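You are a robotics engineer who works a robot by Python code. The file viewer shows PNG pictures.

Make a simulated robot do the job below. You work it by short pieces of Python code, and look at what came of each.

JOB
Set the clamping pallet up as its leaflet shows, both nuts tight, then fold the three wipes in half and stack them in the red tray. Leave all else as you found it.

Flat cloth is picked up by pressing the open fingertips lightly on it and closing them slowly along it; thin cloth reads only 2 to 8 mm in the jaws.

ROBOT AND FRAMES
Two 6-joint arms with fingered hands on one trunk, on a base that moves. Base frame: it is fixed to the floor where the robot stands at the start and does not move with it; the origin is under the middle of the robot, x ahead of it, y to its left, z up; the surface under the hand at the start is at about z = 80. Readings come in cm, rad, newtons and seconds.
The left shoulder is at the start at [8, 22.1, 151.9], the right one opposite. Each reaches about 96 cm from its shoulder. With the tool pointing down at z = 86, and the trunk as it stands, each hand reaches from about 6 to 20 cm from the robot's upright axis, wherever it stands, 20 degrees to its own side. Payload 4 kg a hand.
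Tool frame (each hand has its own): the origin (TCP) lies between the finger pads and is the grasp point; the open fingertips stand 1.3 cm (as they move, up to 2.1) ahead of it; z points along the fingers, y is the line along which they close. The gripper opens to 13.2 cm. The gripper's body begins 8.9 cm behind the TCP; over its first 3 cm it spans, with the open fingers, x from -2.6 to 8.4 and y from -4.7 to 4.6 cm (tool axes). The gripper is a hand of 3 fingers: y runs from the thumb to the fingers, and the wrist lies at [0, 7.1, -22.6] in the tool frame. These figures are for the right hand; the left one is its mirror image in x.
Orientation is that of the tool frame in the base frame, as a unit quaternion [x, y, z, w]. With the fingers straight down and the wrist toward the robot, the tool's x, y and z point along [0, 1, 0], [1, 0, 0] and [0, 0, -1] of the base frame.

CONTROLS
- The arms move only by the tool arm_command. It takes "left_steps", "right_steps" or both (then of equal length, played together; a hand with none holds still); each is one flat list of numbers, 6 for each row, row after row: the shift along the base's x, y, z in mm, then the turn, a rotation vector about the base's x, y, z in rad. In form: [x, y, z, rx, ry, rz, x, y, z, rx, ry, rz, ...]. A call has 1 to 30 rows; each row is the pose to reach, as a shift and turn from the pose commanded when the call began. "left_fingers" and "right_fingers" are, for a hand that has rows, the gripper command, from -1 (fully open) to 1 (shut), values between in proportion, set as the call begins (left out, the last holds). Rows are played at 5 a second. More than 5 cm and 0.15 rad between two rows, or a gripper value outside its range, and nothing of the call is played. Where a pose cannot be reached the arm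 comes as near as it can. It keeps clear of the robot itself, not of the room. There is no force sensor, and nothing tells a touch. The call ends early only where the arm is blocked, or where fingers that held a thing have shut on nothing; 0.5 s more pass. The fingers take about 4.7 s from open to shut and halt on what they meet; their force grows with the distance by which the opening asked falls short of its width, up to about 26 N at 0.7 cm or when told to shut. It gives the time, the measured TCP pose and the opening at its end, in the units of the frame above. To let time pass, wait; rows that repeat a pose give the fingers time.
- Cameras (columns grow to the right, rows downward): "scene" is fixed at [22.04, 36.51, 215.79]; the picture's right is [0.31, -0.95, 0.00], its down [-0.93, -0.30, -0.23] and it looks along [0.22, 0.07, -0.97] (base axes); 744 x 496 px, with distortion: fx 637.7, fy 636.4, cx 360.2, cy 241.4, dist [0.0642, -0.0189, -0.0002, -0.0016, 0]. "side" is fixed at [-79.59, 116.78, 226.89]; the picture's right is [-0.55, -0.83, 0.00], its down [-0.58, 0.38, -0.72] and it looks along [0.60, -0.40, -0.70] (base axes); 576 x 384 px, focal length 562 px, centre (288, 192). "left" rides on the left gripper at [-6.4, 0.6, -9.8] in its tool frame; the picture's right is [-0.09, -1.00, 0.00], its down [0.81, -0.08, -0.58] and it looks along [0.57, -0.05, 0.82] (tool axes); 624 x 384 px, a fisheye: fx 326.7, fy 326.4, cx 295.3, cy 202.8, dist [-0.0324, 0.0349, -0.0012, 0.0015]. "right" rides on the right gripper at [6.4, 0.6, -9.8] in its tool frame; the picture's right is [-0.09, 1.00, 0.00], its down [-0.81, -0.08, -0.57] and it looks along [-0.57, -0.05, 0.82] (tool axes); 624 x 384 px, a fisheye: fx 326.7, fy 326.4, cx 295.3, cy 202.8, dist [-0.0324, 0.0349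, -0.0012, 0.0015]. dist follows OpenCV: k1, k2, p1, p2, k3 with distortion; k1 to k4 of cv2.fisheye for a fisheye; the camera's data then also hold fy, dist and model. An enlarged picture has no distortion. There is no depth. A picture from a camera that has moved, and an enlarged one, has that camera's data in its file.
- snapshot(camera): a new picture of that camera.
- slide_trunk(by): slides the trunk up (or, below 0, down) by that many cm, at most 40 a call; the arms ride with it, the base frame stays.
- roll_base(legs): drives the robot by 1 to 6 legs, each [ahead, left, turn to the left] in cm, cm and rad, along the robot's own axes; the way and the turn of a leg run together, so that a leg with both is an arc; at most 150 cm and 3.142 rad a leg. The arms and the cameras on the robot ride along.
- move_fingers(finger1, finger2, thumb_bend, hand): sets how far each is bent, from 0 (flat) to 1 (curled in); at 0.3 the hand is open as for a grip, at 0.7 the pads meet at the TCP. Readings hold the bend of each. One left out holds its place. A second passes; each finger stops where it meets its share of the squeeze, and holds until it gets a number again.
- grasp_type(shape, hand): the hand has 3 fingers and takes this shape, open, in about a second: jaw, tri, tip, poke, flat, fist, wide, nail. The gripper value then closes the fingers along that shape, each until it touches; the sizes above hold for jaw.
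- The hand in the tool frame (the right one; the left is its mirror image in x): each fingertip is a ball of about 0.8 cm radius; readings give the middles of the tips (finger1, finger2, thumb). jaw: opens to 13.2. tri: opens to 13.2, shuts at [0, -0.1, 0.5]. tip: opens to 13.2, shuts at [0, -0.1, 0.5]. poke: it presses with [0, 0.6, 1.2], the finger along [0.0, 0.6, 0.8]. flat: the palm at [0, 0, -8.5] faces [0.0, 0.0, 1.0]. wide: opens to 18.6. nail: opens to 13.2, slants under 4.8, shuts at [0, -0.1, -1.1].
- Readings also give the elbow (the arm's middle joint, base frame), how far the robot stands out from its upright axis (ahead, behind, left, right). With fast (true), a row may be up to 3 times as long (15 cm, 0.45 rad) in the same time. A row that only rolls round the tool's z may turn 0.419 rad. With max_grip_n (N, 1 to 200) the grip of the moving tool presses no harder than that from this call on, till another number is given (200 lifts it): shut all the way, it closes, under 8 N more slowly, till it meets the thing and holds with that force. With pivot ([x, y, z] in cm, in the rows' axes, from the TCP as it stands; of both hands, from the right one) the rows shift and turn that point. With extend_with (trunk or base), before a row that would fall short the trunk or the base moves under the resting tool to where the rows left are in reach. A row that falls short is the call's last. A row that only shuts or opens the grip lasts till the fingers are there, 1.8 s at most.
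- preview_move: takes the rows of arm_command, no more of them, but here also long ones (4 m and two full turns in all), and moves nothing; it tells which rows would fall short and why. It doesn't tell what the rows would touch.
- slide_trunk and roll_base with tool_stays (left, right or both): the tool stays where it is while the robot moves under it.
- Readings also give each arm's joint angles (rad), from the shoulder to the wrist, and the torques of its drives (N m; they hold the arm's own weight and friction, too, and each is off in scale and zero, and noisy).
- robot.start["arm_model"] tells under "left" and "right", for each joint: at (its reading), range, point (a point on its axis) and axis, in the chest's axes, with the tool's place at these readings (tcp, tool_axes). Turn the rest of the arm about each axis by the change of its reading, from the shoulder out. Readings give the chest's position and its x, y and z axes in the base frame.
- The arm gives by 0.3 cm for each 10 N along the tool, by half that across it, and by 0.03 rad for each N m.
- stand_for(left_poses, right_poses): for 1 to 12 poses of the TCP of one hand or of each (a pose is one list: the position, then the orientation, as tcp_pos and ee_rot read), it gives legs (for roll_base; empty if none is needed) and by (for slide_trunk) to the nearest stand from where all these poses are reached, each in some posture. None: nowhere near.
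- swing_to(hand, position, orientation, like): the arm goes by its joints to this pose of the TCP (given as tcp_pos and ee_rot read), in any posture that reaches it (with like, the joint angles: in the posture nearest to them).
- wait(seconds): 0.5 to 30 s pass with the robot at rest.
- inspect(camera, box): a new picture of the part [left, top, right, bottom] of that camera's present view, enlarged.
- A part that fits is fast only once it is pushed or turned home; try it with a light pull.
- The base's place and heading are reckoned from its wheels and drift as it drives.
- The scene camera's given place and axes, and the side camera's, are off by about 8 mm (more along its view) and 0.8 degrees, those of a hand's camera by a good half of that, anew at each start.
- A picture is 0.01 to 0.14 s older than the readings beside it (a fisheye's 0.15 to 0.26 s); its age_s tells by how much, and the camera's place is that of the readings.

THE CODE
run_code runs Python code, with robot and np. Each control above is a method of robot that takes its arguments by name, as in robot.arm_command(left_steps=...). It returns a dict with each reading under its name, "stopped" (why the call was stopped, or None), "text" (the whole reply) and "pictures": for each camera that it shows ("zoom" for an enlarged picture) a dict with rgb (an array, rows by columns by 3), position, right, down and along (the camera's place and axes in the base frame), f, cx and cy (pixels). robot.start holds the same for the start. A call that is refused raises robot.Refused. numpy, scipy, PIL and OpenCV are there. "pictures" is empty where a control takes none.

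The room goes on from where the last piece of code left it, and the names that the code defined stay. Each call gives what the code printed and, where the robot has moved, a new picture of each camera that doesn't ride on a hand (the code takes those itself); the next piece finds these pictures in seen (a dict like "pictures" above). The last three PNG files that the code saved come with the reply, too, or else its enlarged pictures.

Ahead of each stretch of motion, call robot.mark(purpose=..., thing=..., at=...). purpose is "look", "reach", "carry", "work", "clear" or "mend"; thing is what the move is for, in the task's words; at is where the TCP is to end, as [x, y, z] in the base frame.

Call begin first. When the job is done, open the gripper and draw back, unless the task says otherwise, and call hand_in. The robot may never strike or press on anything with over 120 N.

Request:
begin()

```text
The code runs in /workdir/runs/start0.
time_s: 0.0
left_tcp_pos: [44.25, 59.38, 92.56]
left_ee_rot: [0.707, 0.707, -0.001, 0.0]
left_width: 13.2
left_shape: jaw
left_bend: [0.3, 0.3, 0.3]
left_fingertips: [[-1.16, 7.36, 0.5], [1.19, 7.41, 0.49], [0.05, -7.48, 0.37]]
left_joint angles: [0.712, 0.557, 0.0, 0.929, -0.48, -2.002, -0.799]
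left_joint torques: [0.86, 26.73, -1.31, 6.96, -0.26, -0.31, 0.0]
left_elbow: [25.5, 37.2, 122.1]
right_tcp_pos: [56.66, 0.7, 92.53]
right_ee_rot: [0.707, 0.707, -0.001, 0.0]
right_width: 13.2
right_shape: jaw
right_bend: [0.3, 0.3, 0.3]
right_fingertips: [[1.2, 7.37, 0.5], [-1.27, 7.41, 0.46], [0.04, -7.49, 0.37]]
right_joint angles: [-0.387, 0.7, 0.0, 0.675, 0.274, -2.019, 0.424]
right_joint torques: [0.26, 20.12, -0.17, 5.68, 0.16, -0.27, 0.01]
right_elbow: [33.1, -11.9, 125.6]
trunk travel left (down, up): [-77.1, 6.9]
robot x, y, heading: [0.3, 0.01, 0.002]
stands out: [70.0, 29.0, 65.0, 31.0]
chest position: [0.46, 0.25, 151.86]
chest axes: [[1.0, 0.0, -0.003], [0.0, 1.0, -0.0016], [0.003, 0.0016, 1.0]]
at 0 s; pictures: scene, side
```

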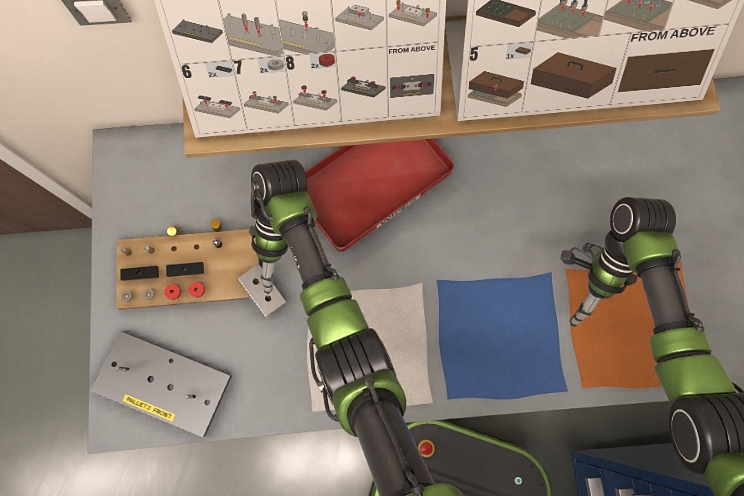

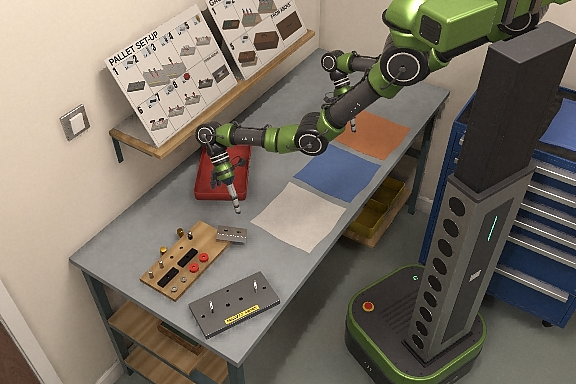

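```python
from PIL import Image
import cv2, json
def save(p,name,scale=1):
    im=Image.fromarray(np.asarray(p['rgb']).astype(np.uint8))
    if scale!=1: im=im.resize((int(im.width*scale),int(im.height*scale)),Image.LANCZOS)
    im.save(name)
print(robot.start.keys())
r=robot.inspect(camera='side',box=[100,0,245,150]); save(r['pictures']['zoom'],'a.png'); print({k:v for k,v in r['pictures']['zoom'].items() if k!='rgb'}, r['pictures']['zoom']['rgb'].shape)
r=robot.inspect(camera='scene',box=[160,0,310,140]); save(r['pictures']['zoom'],'b.png')
r=robot.inspect(camera='scene',box=[300,0,450,140]); save(r['pictures']['zoom'],'c.png')
print(robot.start['arm_model'])
```

```text
dict_keys(['stopped', 'text', 'time_s', 'left_tcp_pos', 'left_ee_rot', 'left_width', 'left_shape', 'left_bend', 'left_fingertips', 'left_joint angles', 'left_joint torques', 'left_elbow', 'right_tcp_pos', 'right_ee_rot', 'right_width', 'right_shape', 'right_bend', 'right_fingertips', 'right_joint angles', 'right_joint torques', 'right_elbow', 'trunk travel left (down, up)', 'robot x, y, heading', 'stands out', 'chest position', 'chest axes', 'pictures', 'arm_model'])
{'position': array([-79.59, 116.78, 226.89]), 'right': array([-0.5508, -0.8346,  0.    ]), 'down': array([-0.5814,  0.3837, -0.7175]), 'along': array([ 0.5988, -0.3952, -0.6966]), 'f': 1437.6, 'cx': 583.7, 'cy': 491.5, 'age_s': 0.05} (384, 576, 3)
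{'left': {'at': [0.71244, 0.55763, 0.0, 0.92834, -0.47997, -2.00242, -0.79988], 'range': [[-1.8675, 1.8675], [-1.15192, 2.16421], [0.0, 0.0], [0.03491, 2.56563], [-2.86234, 2.86234], [-2.00713, 2.00713], [-3.00197, 3.00197]], 'point': [[7.51, 21.82, 10.43], [7.54, 21.83, 0.07], [12.08, 25.74, -9.45], [25.09, 36.96, -29.66], [33.11, 43.88, -34.33], [50.65, 59.03, -36.23], [46.18, 59.04, -41.61]], 'axis': [[-0.003, -0.0016, 1.0], [0.6536, -0.7568, 0.0007], [0.0, 0.0, 0.0], [0.6536, -0.7568, 0.0007], [-0.7543, -0.6514, 0.0814], [0.5516, -0.6961, -0.4596], [0.6389, -0.0016, 0.7693]], 'slides': [False, False, False, False, False, False, False], 'tcp': [43.7, 59.08, -58.82], 'tool_axes': [[0.0003, 1.0, 0.0018], [1.0, -0.0003, 0.005], [0.005, 0.0018, -1.0]]}, 'right': {'at': [-0.38746, 0.7004, 0.0, 0.67474, 0.27349, -2.02004, 0.42464], 'range': [[-1.8675, 1.8675], [-1.15192, 2.16421], [0.0, 0.0], [0.03491, 2.56563], [-2.86234, 2.86234], [-2.00713, 2.00713], [-3.00197, 3.00197]], 'point': [[7.51, -22.35, 10.36], [7.54, -22.33, 0.0], [14.28, -19.58, -8.58], [32.69, -12.06, -26.13], [41.96, -8.28, -31.95], [63.1, 0.35, -36.39], [58.62, 0.36, -41.77]], 'axis': [[0.003, 0.0016, -1.0], [0.3778, -0.9259, -0.0004], [0.0, 0.0, 0.0], [0.3778, -0.9259, -0.0004], [0.9088, 0.3709, -0.1911], [0.3159, -0.9109, -0.2655], [-0.6402, 0.0019, -0.7682]], 'slides': [False, False, False, False, False, False, False], 'tcp': [56.1, 0.4, -58.98], 'tool_axes': [[0.0006, 1.0, 0.002], [1.0, -0.0006, 0.0034], [0.0034, 0.002, -1.0]]}}
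at 0 s; pictures: a.png, b.png, c.png
```

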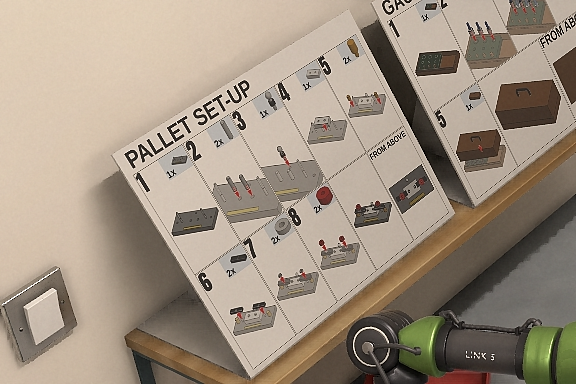

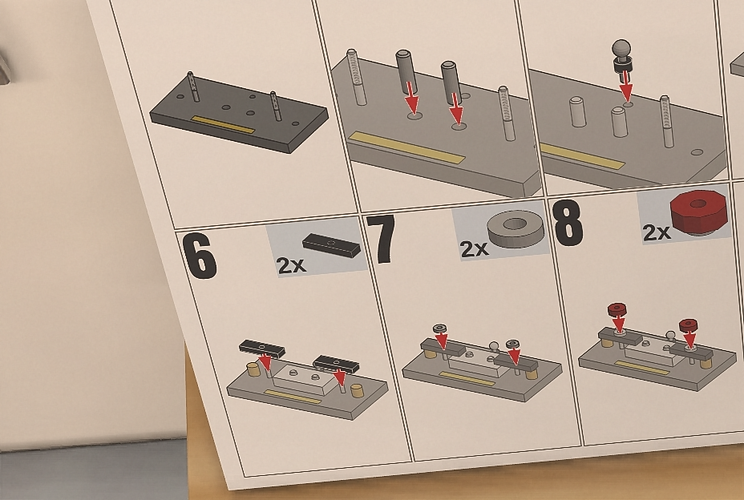

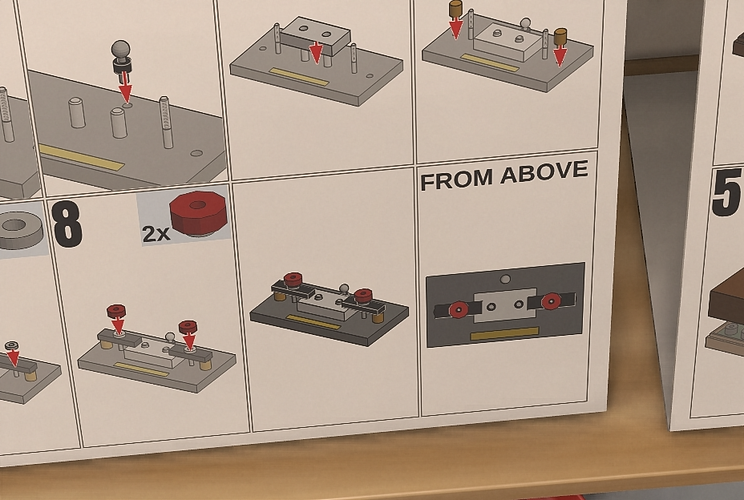

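```python
def zoom(cam,box,name,scale=1):
    r=robot.inspect(camera=cam,box=box); p=r['pictures']['zoom']; save(p,name,scale); return p
zs1=zoom('scene',[105,210,235,320],'a.png',1.5)
zs2=zoom('scene',[85,325,240,445],'b.png',1.5)
zs3=zoom('scene',[200,220,310,325],'c.png',1.5)
for z in (zs1,zs2,zs3): print({k:v for k,v in z.items() if k!='rgb'}, z['rgb'].shape)
```

```text
{'position': array([ 22.04,  36.51, 215.79]), 'right': array([ 0.3105, -0.9506,  0.    ]), 'down': array([-0.9258, -0.3025, -0.2266]), 'along': array([ 0.2154,  0.0704, -0.974 ]), 'f': 2904.3, 'cx': 1230.3, 'cy': 142.8, 'age_s': 0.04} (500, 744, 3)
{'position': array([ 22.04,  36.51, 215.79]), 'right': array([ 0.3105, -0.9506,  0.    ]), 'down': array([-0.9258, -0.3025, -0.2266]), 'along': array([ 0.2154,  0.0704, -0.974 ]), 'f': 2669.4, 'cx': 1189.0, 'cy': -346.4, 'age_s': 0.04} (500, 744, 3)
{'position': array([ 22.04,  36.51, 215.79]), 'right': array([ 0.3105, -0.9506,  0.    ]), 'down': array([-0.9258, -0.3025, -0.2266]), 'along': array([ 0.2154,  0.0704, -0.974 ]), 'f': 3035.6, 'cx': 870.7, 'cy': 102.0, 'age_s': 0.04} (500, 744, 3)
at 0 s; pictures: a.png, b.png, c.png
```

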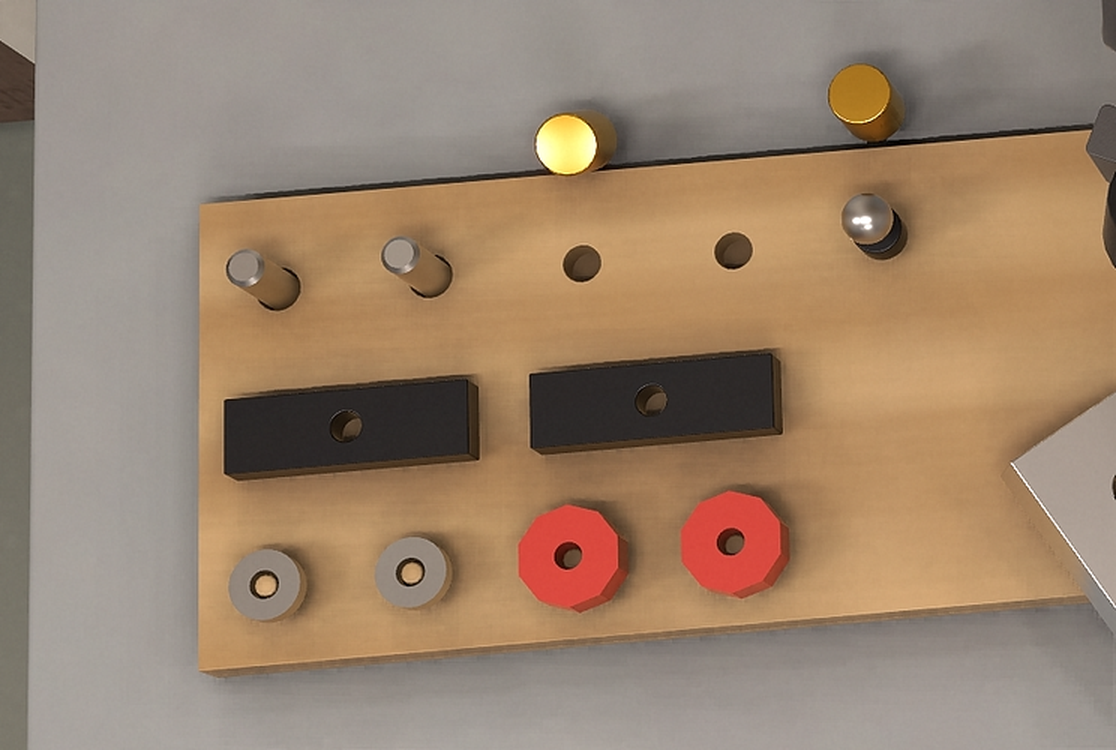

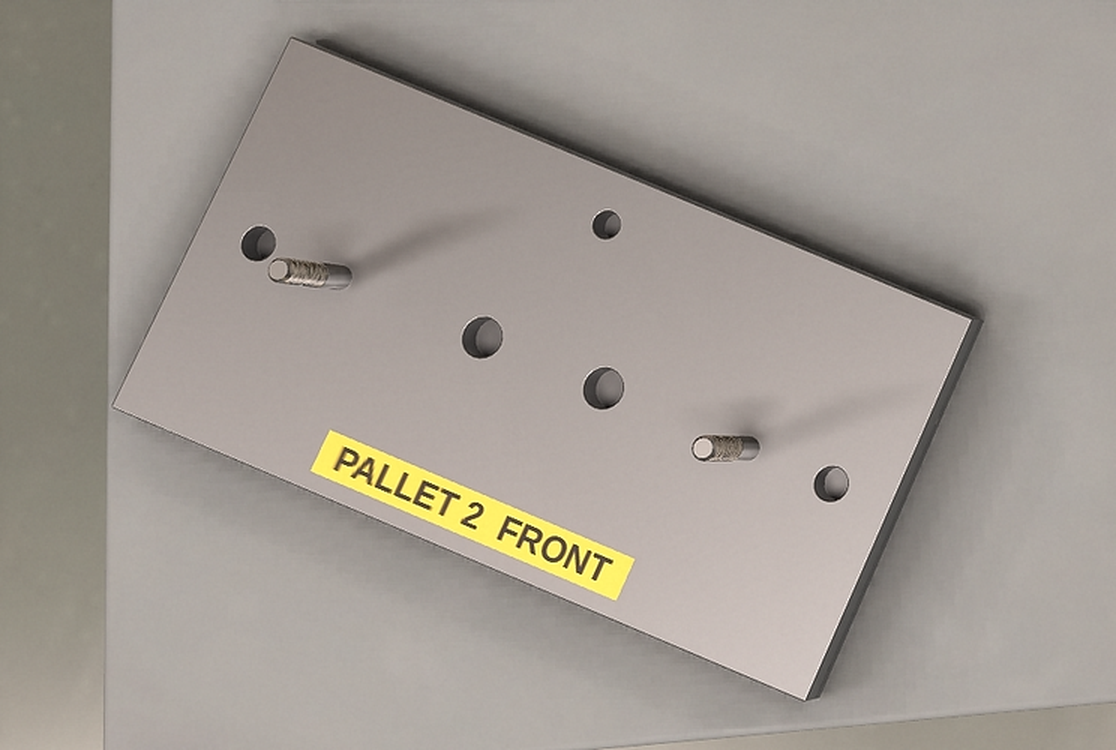

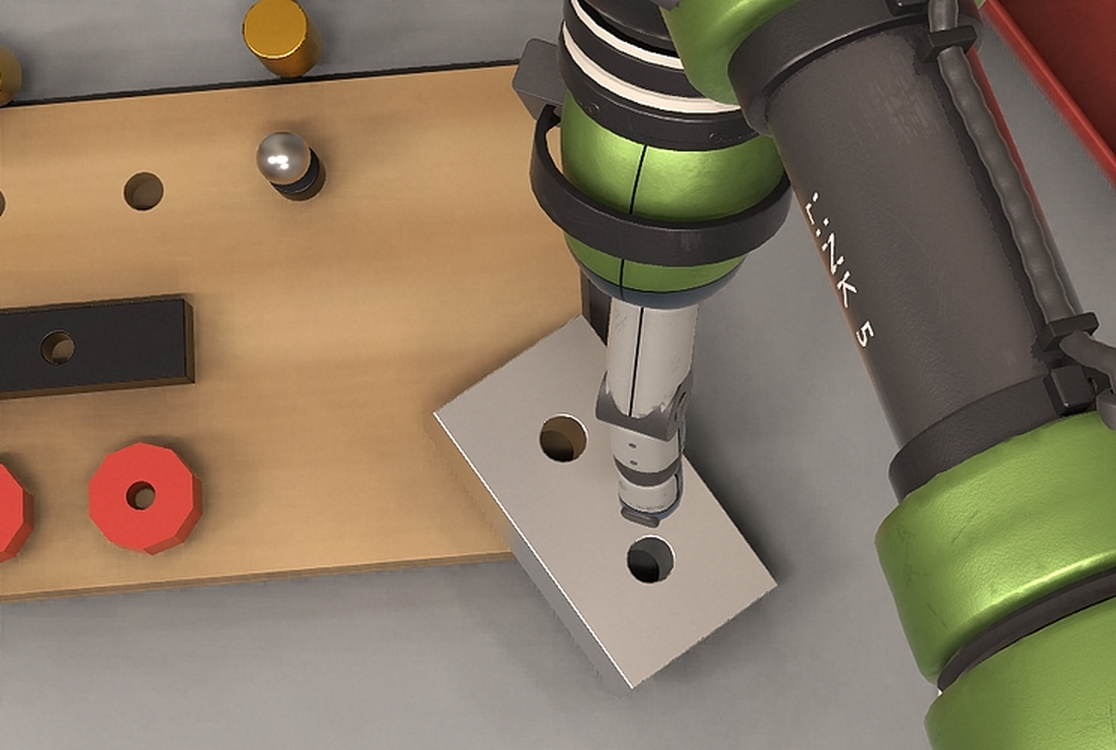

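```python
zd1=zoom('side',[135,215,255,305],'a.png',2)
zd2=zoom('side',[180,265,290,345],'b.png',2)
zd3=zoom('side',[130,10,215,75],'c.png',2)
for z in (zd1,zd2,zd3): print({k:v for k,v in z.items() if k!='rgb'}, z['rgb'].shape)
```

```text
{'position': array([-79.59, 116.78, 226.89]), 'right': array([-0.5508, -0.8346,  0.    ]), 'down': array([-0.5814,  0.3837, -0.7175]), 'along': array([ 0.5988, -0.3952, -0.6966]), 'f': 2395.9, 'cx': 684.8, 'cy': -98.1, 'age_s': 0.05} (384, 576, 3)
{'position': array([-79.59, 116.78, 226.89]), 'right': array([-0.5508, -0.8346,  0.    ]), 'down': array([-0.5814,  0.3837, -0.7175]), 'along': array([ 0.5988, -0.3952, -0.6966]), 'f': 2695.4, 'cx': 542.4, 'cy': -350.4, 'age_s': 0.05} (384, 576, 3)
{'position': array([-79.59, 116.78, 226.89]), 'right': array([-0.5508, -0.8346,  0.    ]), 'down': array([-0.5814,  0.3837, -0.7175]), 'along': array([ 0.5988, -0.3952, -0.6966]), 'f': 3317.5, 'cx': 970.3, 'cy': 1075.2, 'age_s': 0.05} (384, 576, 3)
at 0 s; pictures: a.png, b.png, c.png
```

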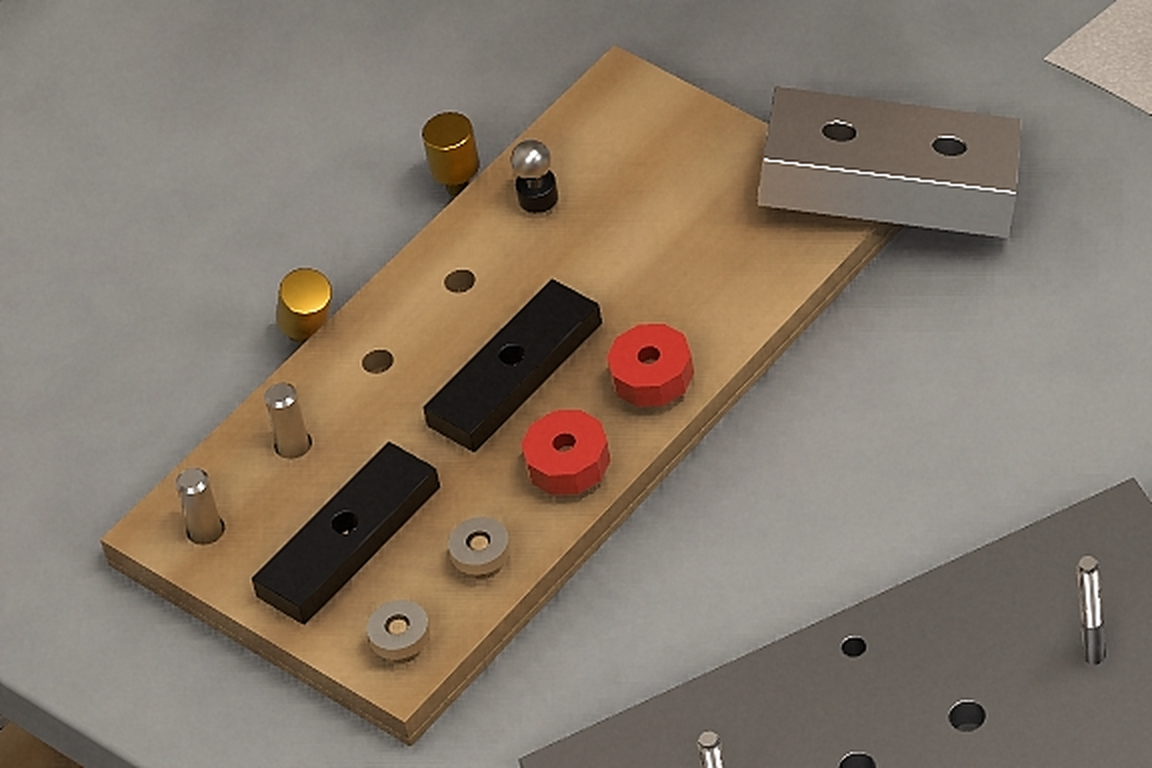

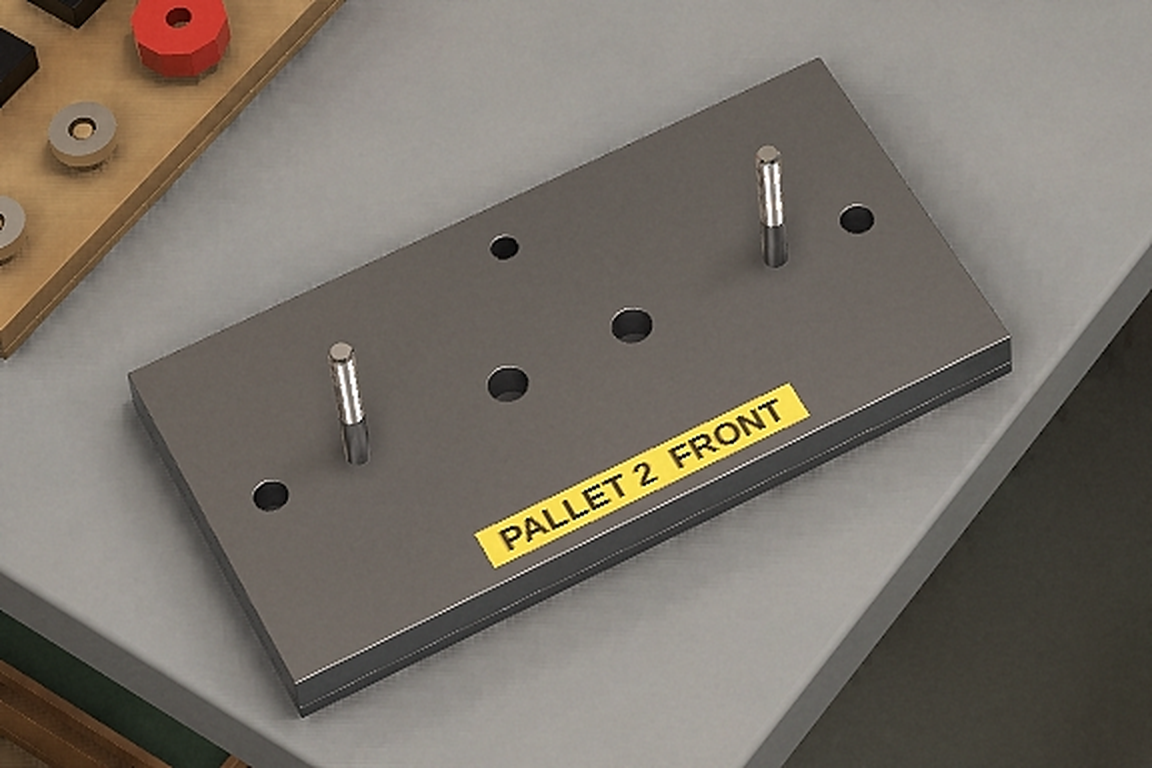

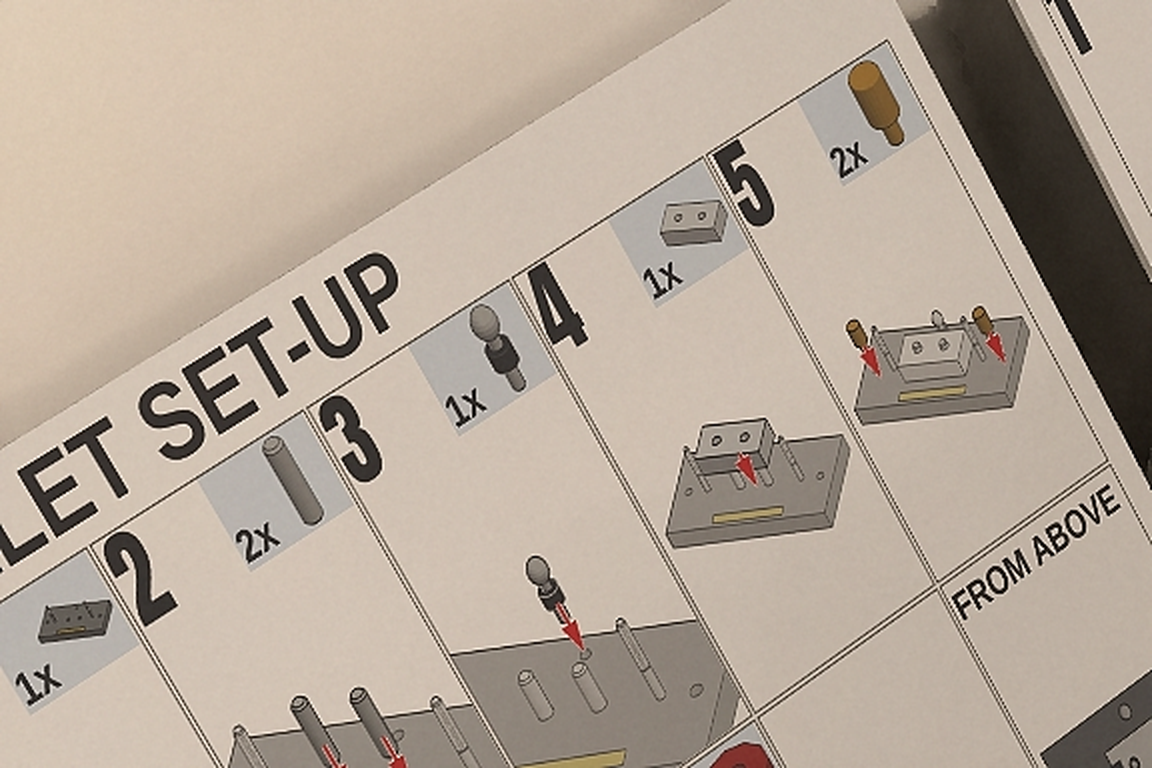

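```python
r=robot.snapshot(camera='left'); pl0=r['pictures']['left']; save(pl0,'a.png',2); print({k:v for k,v in pl0.items() if k!='rgb'})
print(r['text'])
z=zoom('side',[155,225,205,270],'b.png',2); print({k:v for k,v in z.items() if k!='rgb'})
z=zoom('scene',[160,210,230,255],'c.png',1.5); print({k:v for k,v in z.items() if k!='rgb'})
```

```text
{'position': array([ 44.82,  52.93, 102.39]), 'right': array([-0.9959, -0.0907,  0.0025]), 'down': array([-0.0728,  0.8155,  0.5741]), 'along': array([-0.0541,  0.5716, -0.8188]), 'f': 326.7, 'cx': 295.3, 'cy': 202.8, 'fy': 326.4, 'dist': array([-0.0324,  0.0349, -0.0012,  0.0015]), 'model': 'fisheye', 'age_s': 0.168}
taken
{'position': array([-79.59, 116.78, 226.89]), 'right': array([-0.5508, -0.8346,  0.    ]), 'down': array([-0.5814,  0.3837, -0.7175]), 'along': array([ 0.5988, -0.3952, -0.6966]), 'f': 4791.9, 'cx': 1209.6, 'cy': -281.6, 'age_s': 0.05}
{'position': array([ 22.04,  36.51, 215.79]), 'right': array([ 0.3105, -0.9506,  0.    ]), 'down': array([-0.9258, -0.3025, -0.2266]), 'along': array([ 0.2154,  0.0704, -0.974 ]), 'f': 6870.9, 'cx': 2141.0, 'cy': 345.8, 'age_s': 0.04}
at 0 s; pictures: a.png, b.png, c.png
```

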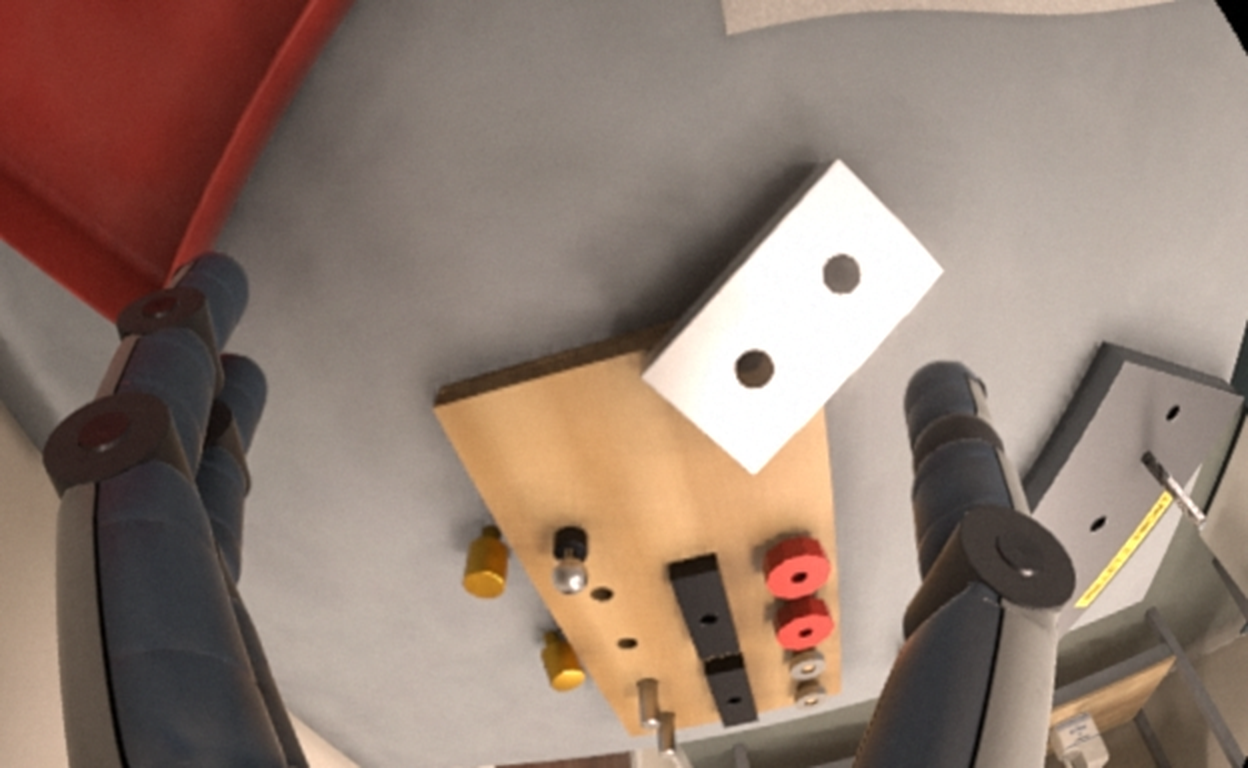

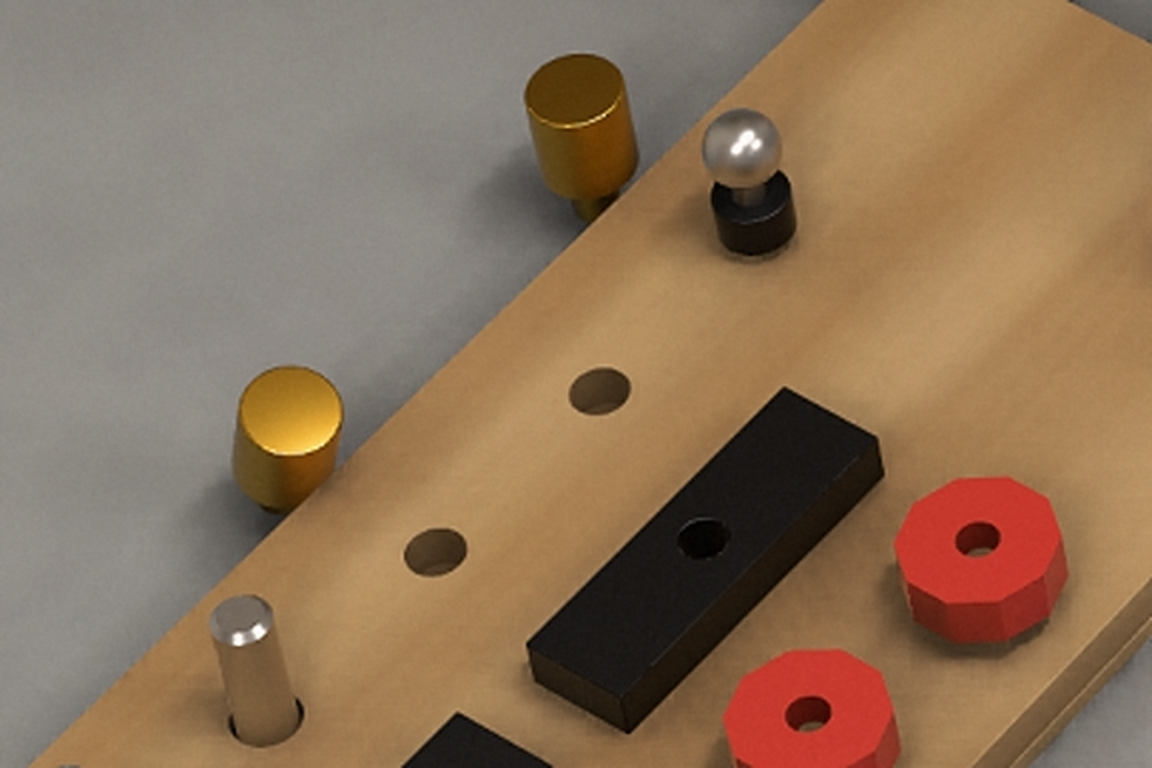

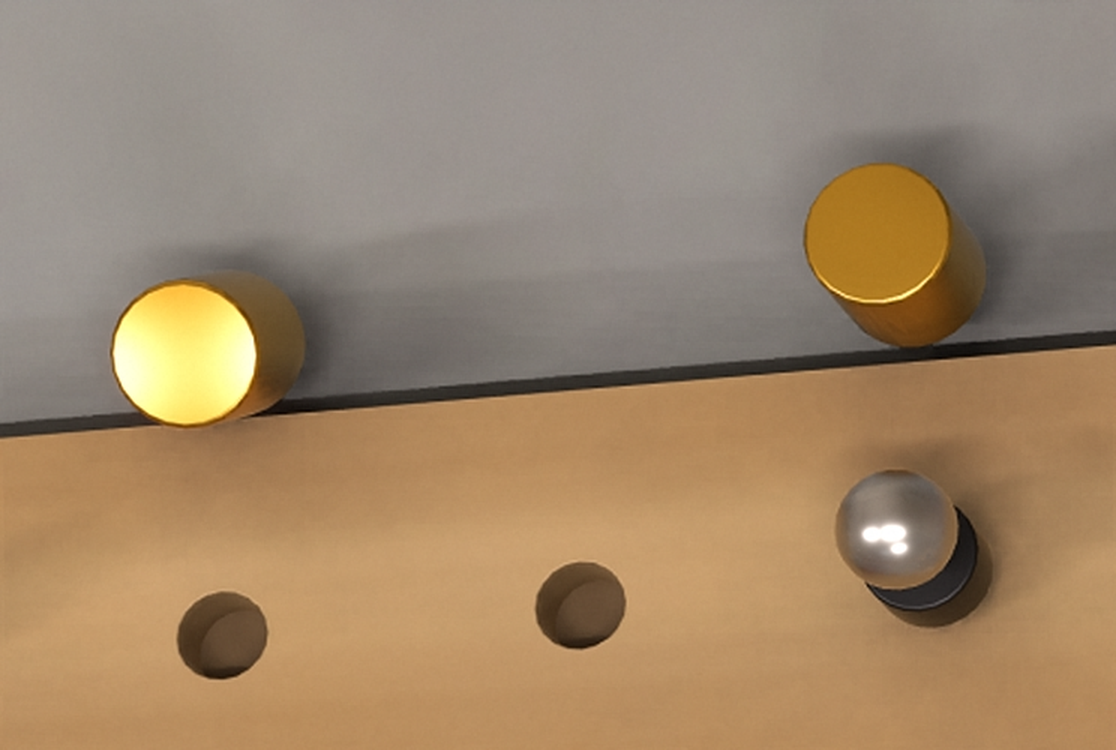

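```python
from scipy.spatial.transform import Rotation as Rot
from scipy.optimize import least_squares
np.set_printoptions(precision=3,suppress=True,linewidth=160)
def camR(p): 
    M=np.array([p['right'],p['down'],p['along']],float).T
    u,s,vt=np.linalg.svd(M); return u@vt
def und(p,uv):
    uv=np.array(uv,float).reshape(-1,2)
    K=np.array([[p['f'],0,p['cx']],[0,p.get('fy',p['f']),p['cy']],[0,0,1.]])
    if p.get('model')=='fisheye':
        n=cv2.fisheye.undistortPoints(uv.reshape(-1,1,2),K,np.array(p['dist'],float)).reshape(-1,2)
    elif 'dist' in p:
        n=cv2.undistortPoints(uv.reshape(-1,1,2),K,np.array(p['dist'],float)).reshape(-1,2)
    else:
        n=(uv-[p['cx'],p['cy']])/p['f']
    return np.c_[n,np.ones(len(n))]
def ray(p,uv,s=1):
    uv=(np.array(uv,float)+0.5)/s-0.5
    d=camR(p)@und(p,uv)[0]; return np.array(p['position'],float),d/np.linalg.norm(d)
def atz(r,z): o,d=r; return o+d*(z-o[2])/d[2]
def tri(rays):
    A=np.zeros((3,3));b=np.zeros(3)
    for o,d in rays:
        P=np.eye(3)-np.outer(d,d);A+=P;b+=P@o
    x=np.linalg.solve(A,b)
    return x,[np.linalg.norm(np.cross(x-o,d)) for o,d in rays]
pts={'dow1':[(zs1,(244,268),1.5),(zd1,(192,480),2)],'dow2':[(zs1,(399,255),1.5),(zd1,(281,394),2)],
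'bh3':[(zs1,(582,263),1.5),(zd1,(377,361),2),(pl0,(627,643),2)],'bh4':[(zs1,(733,250),1.5),(zd1,(459,281),2),(pl0,(601,594),2)],
'ball':[(zs1,(866,218),1.5),(zd1,(530,159),2),(pl0,(570,576),2)],'st1':[(zs1,(346,426),1.5),(zd1,(344,522),2),(pl0,(734,700),2)],'st2':[(zs1,(651,399),1.5),(zd1,(511,354),2),(pl0,(709,619),2)],
'w1':[(zs1,(263,584),1.5),(zd1,(398,625),2)],'w2':[(zs1,(411,571),1.5),(zd1,(478,541),2)],
'n1':[(zs1,(568,555),1.5),(zd1,(564,442),2),(pl0,(805,632),2)],'n2':[(zs1,(731,541),1.5),(zd1,(649,354),2),(pl0,(799,577),2)],
'br1':[(zs1,(565,144),1.5),(zd1,(305,290),2)],'br2':[(zs1,(859,94),1.5),(zd1,(447,130),2)],
'wh1':[(zs3,(563,438),1.5),(zd1,(839,130),2),(pl0,(754,368),2)],'wh2':[(zs3,(651,559),1.5),(zd1,(949,145),2),(pl0,(841,273),2)],
'wcA':[(zs3,(433,412),1.5),(zd1,(764,159),2),(pl0,(754,474),2)],'wcB':[(zs3,(632,688),1.5),(zd1,(1017,191),2),(pl0,(943,270),2)],'wcC':[(zs3,(777,585),1.5),(zd1,(1021,119),2),(pl0,(838,158),2)],
'bcA':[(zs1,(200,204),1.5),(zd1,(101,541),2)],'bcB':[(zs1,(198,669),1.5),(zd1,(408,722),2)],
'hL':[(zs2,(258,243),1.5),(zd2,(270,495),2)],'hR':[(zs2,(831,483),1.5),(zd2,(856,218),2),(pl0,(1172,412),2)],'dL':[(zs2,(482,337),1.5),(zd2,(507,383),2)],'dR':[(zs2,(603,387),1.5),(zd2,(631,324),2),(pl0,(1098,523),2)],
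'hB':[(zs2,(606,223),1.5),(zd2,(504,246),2)],'sL':[(zs2,(278,271),1.5),(zd2,(341,351),2)],'sR':[(zs2,(703,448),1.5),(zd2,(768,153),2)],
'pc1':[(zs2,(291,37),1.5),(zd2,(129,373),2)],'pc2':[(zs2,(973,319),1.5),(zd2,(820,57),2),(pl0,(1126,360),2)],'pc3':[(zs2,(806,700),1.5),(zd2,(1011,336),2)],'pc4':[(zs2,(112,405),1.5),(zd2,(296,684),2)]}
P0={}
for k,v in pts.items():
    x,e=tri([ray(*a) for a in v[:2]]); P0[k]=x
    s=''
    if len(v)>2:
        x3,e3=tri([ray(*a) for a in (v[0],v[2])]); s=f'{x3} {np.array(e3)}'
    print(k,x,np.array(e),s)
```

```text
dow1 [34.452 92.318 86.504] [0.831 0.831] 
dow2 [36.284 87.945 86.612] [0.833 0.833] 
bh3 [38.144 83.6   83.712] [0.864 0.864] [38.889 84.335 80.541] [0.962 0.962]
bh4 [39.978 79.258 83.796] [0.864 0.864] [40.826 79.954 80.397] [0.987 0.987]
ball [41.827 74.919 86.482] [0.876 0.876] [42.726 75.461 83.08 ] [0.975 0.975]
st1 [30.995 88.134 84.797] [0.815 0.815] [31.449 89.046 81.787] [0.859 0.859]
st2 [34.659 79.517 84.986] [0.817 0.817] [35.18  80.371 81.521] [0.806 0.806]
w1 [25.654 88.535 84.918] [0.732 0.732] 
w2 [27.437 84.448 84.939] [0.769 0.769] 
n1 [29.342 79.905 85.568] [0.776 0.776] [29.623 80.859 82.105] [0.724 0.724]
n2 [31.266 75.355 85.687] [0.784 0.784] [31.559 76.273 81.905] [0.679 0.679]
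br1 [41.263 84.847 85.604] [0.875 0.875] 
br2 [45.558 76.762 85.801] [0.908 0.908] 
wh1 [36.515 64.174 86.615] [0.808 0.808] [36.916 65.087 80.938] [0.47 0.47]
wh2 [34.059 60.687 85.911] [0.788 0.788] [34.141 61.27  79.921] [0.134 0.134]
wcA [35.944 67.731 87.64 ] [0.787 0.787] [36.374 68.583 83.149] [0.606 0.606]
wcB [30.347 59.829 86.208] [0.718 0.718] [30.223 60.193 80.891] [0.006 0.006]
wcC [34.577 57.164 84.821] [0.79 0.79] [34.684 57.379 78.142] [0.173 0.173]
bcA [36.205 95.751 83.395] [0.831 0.831] 
bcB [22.616 89.85  83.616] [0.657 0.657] 
hL [12.189 85.621 84.134] [0.677 0.677] 
hR [10.931 65.141 84.543] [0.634 0.634] [10.218 65.483 80.712] [0.031 0.031]
dL [11.691 77.537 84.29 ] [0.666 0.666] 
dR [11.439 73.207 84.388] [0.645 0.645] [10.839 73.886 80.773] [0.224 0.224]
hB [16.289 75.085 84.348] [0.672 0.672] 
sL [12.019 82.655 89.651] [0.668 0.668] 
sR [11.145 68.08  89.901] [0.621 0.621] 
pc1 [18.66  87.243 84.077] [0.702 0.702] 
pc2 [17.132 62.686 84.502] [0.661 0.661] [16.567 62.92  80.545] [0.008 0.008]
pc3 [ 4.457 63.454 84.462] [0.567 0.567] 
pc4 [ 5.959 88.048 84.013] [0.602 0.602]
at 0 s; pictures: none, as the robot has not moved
```

```python
AM=robot.start['arm_model']
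def fk_chest(hand,q):
    m=AM[hand]; R=np.eye(3); t=np.zeros(3); joints=[]
    for i in range(7):
        ax=np.array(m['axis'][i]); pt=np.array(m['point'][i])
        joints.append(R@pt+t)
        if np.linalg.norm(ax)<0.5: continue
        Ri=Rot.from_rotvec(ax/np.linalg.norm(ax)*(q[i]-m['at'][i])).as_matrix()
        t=R@(pt-Ri@pt)+t; R=R@Ri
    Rt=np.array(m['tool_axes']).T
    return R@np.array(m['tcp'])+t, R@Rt, joints
S0=robot.start
def chest(S): return np.array(S['chest position']),np.array(S['chest axes']).T
def fk(hand,q,ch):
    p,R,j=fk_chest(hand,q); return ch[1]@p+ch[0], ch[1]@R,[ch[1]@a+ch[0] for a in j]
ch0=chest(S0)
for h in('left','right'): print(fk(h,S0[h+'_joint angles'],ch0)[:2])
IDX=[0,1,3,4,5,6]
def ik(hand,p,R,q0,ch,bounded=True):
    rg=np.array(AM[hand]['range'])[IDX].copy(); rg[4]=[-2.03,2.03]
    def f(x):
        q=np.zeros(7);q[IDX]=x
        pp,RR,_=fk(hand,q,ch)
        return np.r_[pp-p,20*Rot.from_matrix(RR@R.T).as_rotvec()]
    x0=np.array(q0,float)[IDX]
    if bounded: s=least_squares(f,np.clip(x0,rg[:,0]+1e-4,rg[:,1]-1e-4),bounds=(rg[:,0],rg[:,1]))
    else: s=least_squares(f,x0,method='lm')
    q=np.zeros(7);q[IDX]=s.x
    return q,np.linalg.norm(s.fun)
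def Rdown(yaw):  # yaw = heading of tool y axis (deg) in base frame
    a=np.radians(yaw); y=np.array([np.cos(a),np.sin(a),0]); z=np.array([0,0,-1.]); return np.c_[np.cross(y,z),y,z]
print(Rdown(0))
for name,p in dict(pal=[11,75,84],board=[32,85,83]).items():
  for sgn in(1,-1):
    q=np.array(S0['left_joint angles'])
    for yaw in range(0,361,30):
        q,e=ik('left',np.array(p,float),Rdown(sgn*yaw),q,ch0,False)
        print(name,sgn*yaw,q[IDX],round(e,2))
```

```text
(array([43.992, 59.223, 92.799]), array([[ 0.   ,  1.   ,  0.002],
       [ 1.   , -0.   ,  0.001],
       [ 0.001,  0.002, -1.   ]]))
(array([56.397,  0.554, 92.691]), array([[ 0.001,  1.   ,  0.001],
       [ 1.   , -0.001,  0.002],
       [ 0.002,  0.001, -1.   ]]))
[[-0.  1.  0.]
 [ 1.  0.  0.]
 [ 0.  0. -1.]]
pal 0 [ 1.383  0.562  0.648 -0.694 -1.412 -1.197] 0.0
pal 30 [ 1.412  0.796  0.212 -0.523 -1.484 -0.712] 0.59
pal 60 [ 1.462  0.81   0.212 -0.262 -1.609 -0.344] 1.77
pal 90 [ 1.521  0.814  0.212  0.032 -1.646  0.042] 2.12
pal 120 [ 1.578  0.808  0.212  0.322 -1.589  0.426] 1.58
pal 150 [ 1.626  0.793  0.212  0.573 -1.447  0.789] 0.25
pal 180 [ 1.648  1.005 -0.295  0.874 -0.99   0.89 ] 0.0
pal 210 [ 1.634  1.085 -0.538  1.308 -0.639  0.898] 0.0
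pal 240 [ 1.583  1.122 -0.675  2.042 -0.377  0.643] 0.0
pal 270 [ 1.506  1.131 -0.714  3.292 -0.283 -0.094] 0.0
pal 300 [ 1.432  1.117 -0.654  4.438 -0.423 -0.733] 0.0
pal 330 [ 1.388  1.072 -0.496  5.086 -0.708 -0.91 ] 0.0
pal 360 [ 1.383  0.978 -0.225  5.482 -1.074 -0.87 ] 0.0
pal 0 [ 1.383  0.562  0.648 -0.694 -1.412 -1.197] 0.0
pal -30 [ 1.388  0.399  0.919 -0.722 -1.16  -1.666] 0.0
pal -60 [ 1.432  0.294  1.077 -0.546 -0.864 -2.227] 0.0
pal -90 [ 1.506  0.252  1.137 -0.065 -0.692 -3.041] 0.0
pal -120 [ 1.583  0.279  1.098  0.47  -0.809 -3.905] 0.0
pal -150 [ 1.634  0.372  0.961  0.705 -1.095 -4.51 ] 0.0
pal -180 [ 1.648  0.521  0.719  0.713 -1.367 -4.986] 0.0
pal -210 [ 1.626  0.793  0.212  0.573 -1.447 -5.494] 0.25
pal -240 [ 1.578  0.808  0.212  0.322 -1.589 -5.858] 1.58
pal -270 [ 1.521  0.814  0.212  0.032 -1.646 -6.241] 2.12
pal -300 [ 1.462  0.81   0.212 -0.262 -1.609 -6.627] 1.77
pal -330 [ 1.412  0.796  0.212 -0.523 -1.484 -6.995] 0.59
pal -360 [ 1.383  0.978 -0.225 -0.801 -1.074 -7.153] 0.0
board 0 [ 1.129  0.843  0.212 -0.643 -1.167 -0.824] 8.58
board 30 [ 1.156  0.859  0.212 -0.389 -1.33  -0.48 ] 9.99
board 60 [ 1.194  0.867  0.212 -0.094 -1.408 -0.114] 10.68
board 90 [ 1.235  0.865  0.212  0.213 -1.388  0.259] 10.51
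board 120 [ 1.27   0.853  0.212  0.495 -1.275  0.617] 9.51
board 150 [ 1.29   0.836  0.212  0.726 -1.083  0.953] 7.9
board 180 [ 1.291  0.817  0.212  0.887 -0.831  1.286] 6.01
board 210 [ 1.267  0.801  0.212  0.919 -0.532  1.693] 4.32
board 240 [ 1.223  0.793  0.212  0.432 -0.252  2.588] 3.38
board 270 [ 1.171  0.795  0.212 -0.755 -0.346  4.176] 3.62
board 300 [ 1.134  0.806  0.212 -0.931 -0.653  4.769] 4.91
board 330 [ 1.12   0.824  0.212 -0.834 -0.936  5.13 ] 6.75
board 360 [ 1.129  0.843  0.212 -0.643 -1.167  5.459] 8.58
board 0 [ 1.129  0.843  0.212 -0.643 -1.167 -0.824] 8.58
board -30 [ 1.12   0.824  0.212 -0.834 -0.936 -1.153] 6.75
board -60 [ 1.134  0.806  0.212 -0.931 -0.653 -1.514] 4.91
board -90 [ 1.171  0.795  0.212 -0.755 -0.346 -2.107] 3.62
board -120 [ 1.223  0.793  0.212  0.432 -0.252 -3.695] 3.38
board -150 [ 1.267  0.801  0.212  0.919 -0.532 -4.59 ] 4.32
board -180 [ 1.291  0.817  0.212  0.887 -0.831 -4.997] 6.01
board -210 [ 1.29   0.836  0.212  0.726 -1.083 -5.33 ] 7.9
board -240 [ 1.27   0.853  0.212  0.495 -1.275 -5.666] 9.51
board -270 [ 1.235  0.865  0.212  0.213 -1.388 -6.024] 10.51
board -300 [ 1.194  0.867  0.212 -0.094 -1.408 -6.397] 10.68
board -330 [ 1.156  0.859  0.212 -0.389 -1.33  -6.763] 9.99
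board -360 [ 1.129  0.843  0.212 -0.643 -1.167 -7.107] 8.58
at 0 s; pictures: none, as the robot has not moved
```

```python
sc0=robot.start['pictures']['scene']; sd0=robot.start['pictures']['side']
print({k:v for k,v in sc0.items() if k!='rgb'})
for n,uv in dict(BL=(93,129),FL=(88,453),F2=(340,429),F3=(660,401),tr1=(341,250),tr2=(454,167),w1a=(427,283),w1b=(431,404),w1c=(311,411),b1=(437,281),b2=(552,273),b3=(567,391),b4=(447,399),o1=(565,269),o2=(582,386)).items():
    print(n,atz(ray(sc0,uv),80))
for n,uv in dict(BL=(69,259),FL=(237,365),FR=(449,91),BR=(321,47)).items(): print('side',n,atz(ray(sd0,uv),82))
for n,(a,b) in dict(estop=((427,448),(368,306)),led=((519,481),(416,277)),shelfL=((185,156),(160,151)),shelfL2=((184,122),(110,131))).items(): print(n,tri([ray(sc0,a),ray(sd0,b)]))
z=zoom('side',[40,200,340,384],'a.png',2); z=zoom('side',[300,150,576,384],'b.png',2); z=zoom('scene',[340,350,744,496],'c.png',1.5)
```

```text
{'position': array([ 22.04,  36.51, 215.79]), 'right': array([ 0.31 , -0.951,  0.   ]), 'down': array([-0.926, -0.302, -0.227]), 'along': array([ 0.215,  0.07 , -0.974]), 'f': 637.7, 'cx': 360.2, 'cy': 241.4, 'fy': 636.4, 'dist': array([ 0.064, -0.019, -0.   , -0.002,  0.   ]), 'model': 'radial', 'age_s': 0.04}
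BL [ 58.137 111.451  80.   ]
FL [-6.101 84.421 80.   ]
F2 [13.452 38.012 80.   ]
F3 [ 39.25  -22.184  80.   ]
tr1 [48.939 49.7   80.   ]
tr2 [74.927 31.645 80.   ]
w1a [47.78  29.792 80.   ]
w1b [23.913 21.8   80.   ]
w1c [14.957 44.786 80.   ]
b1 [48.868 27.873 80.   ]
b2 [58.239  4.912 80.   ]
b3 [35.199 -3.958 80.   ]
b4 [25.896 18.956 80.   ]
o1 [59.956  2.491 80.   ]
o2 [37.146 -6.625 80.   ]
side BL [ 58.275 112.355  82.   ]
side FL [-5.425 85.016 82.   ]
side FR [ 59.663 -62.829  82.   ]
side BR [123.466 -37.184  82.   ]
estop (array([13.506, 14.82 , 31.187]), [np.float64(0.7052342545099444), np.float64(0.7052342545099453)])
led (array([ 13.185, -10.994,  32.498]), [np.float64(0.48671933126737), np.float64(0.4867193312673639)])
shelfL (array([ 49.533,  76.358, 117.171]), [np.float64(1.3697041499581373), np.float64(1.3697041499581162)])
shelfL2 (array([ 57.684,  82.787, 119.681]), [np.float64(6.847441462442776), np.float64(6.847441462442795)])
at 0 s; pictures: a.png, b.png, c.png
```

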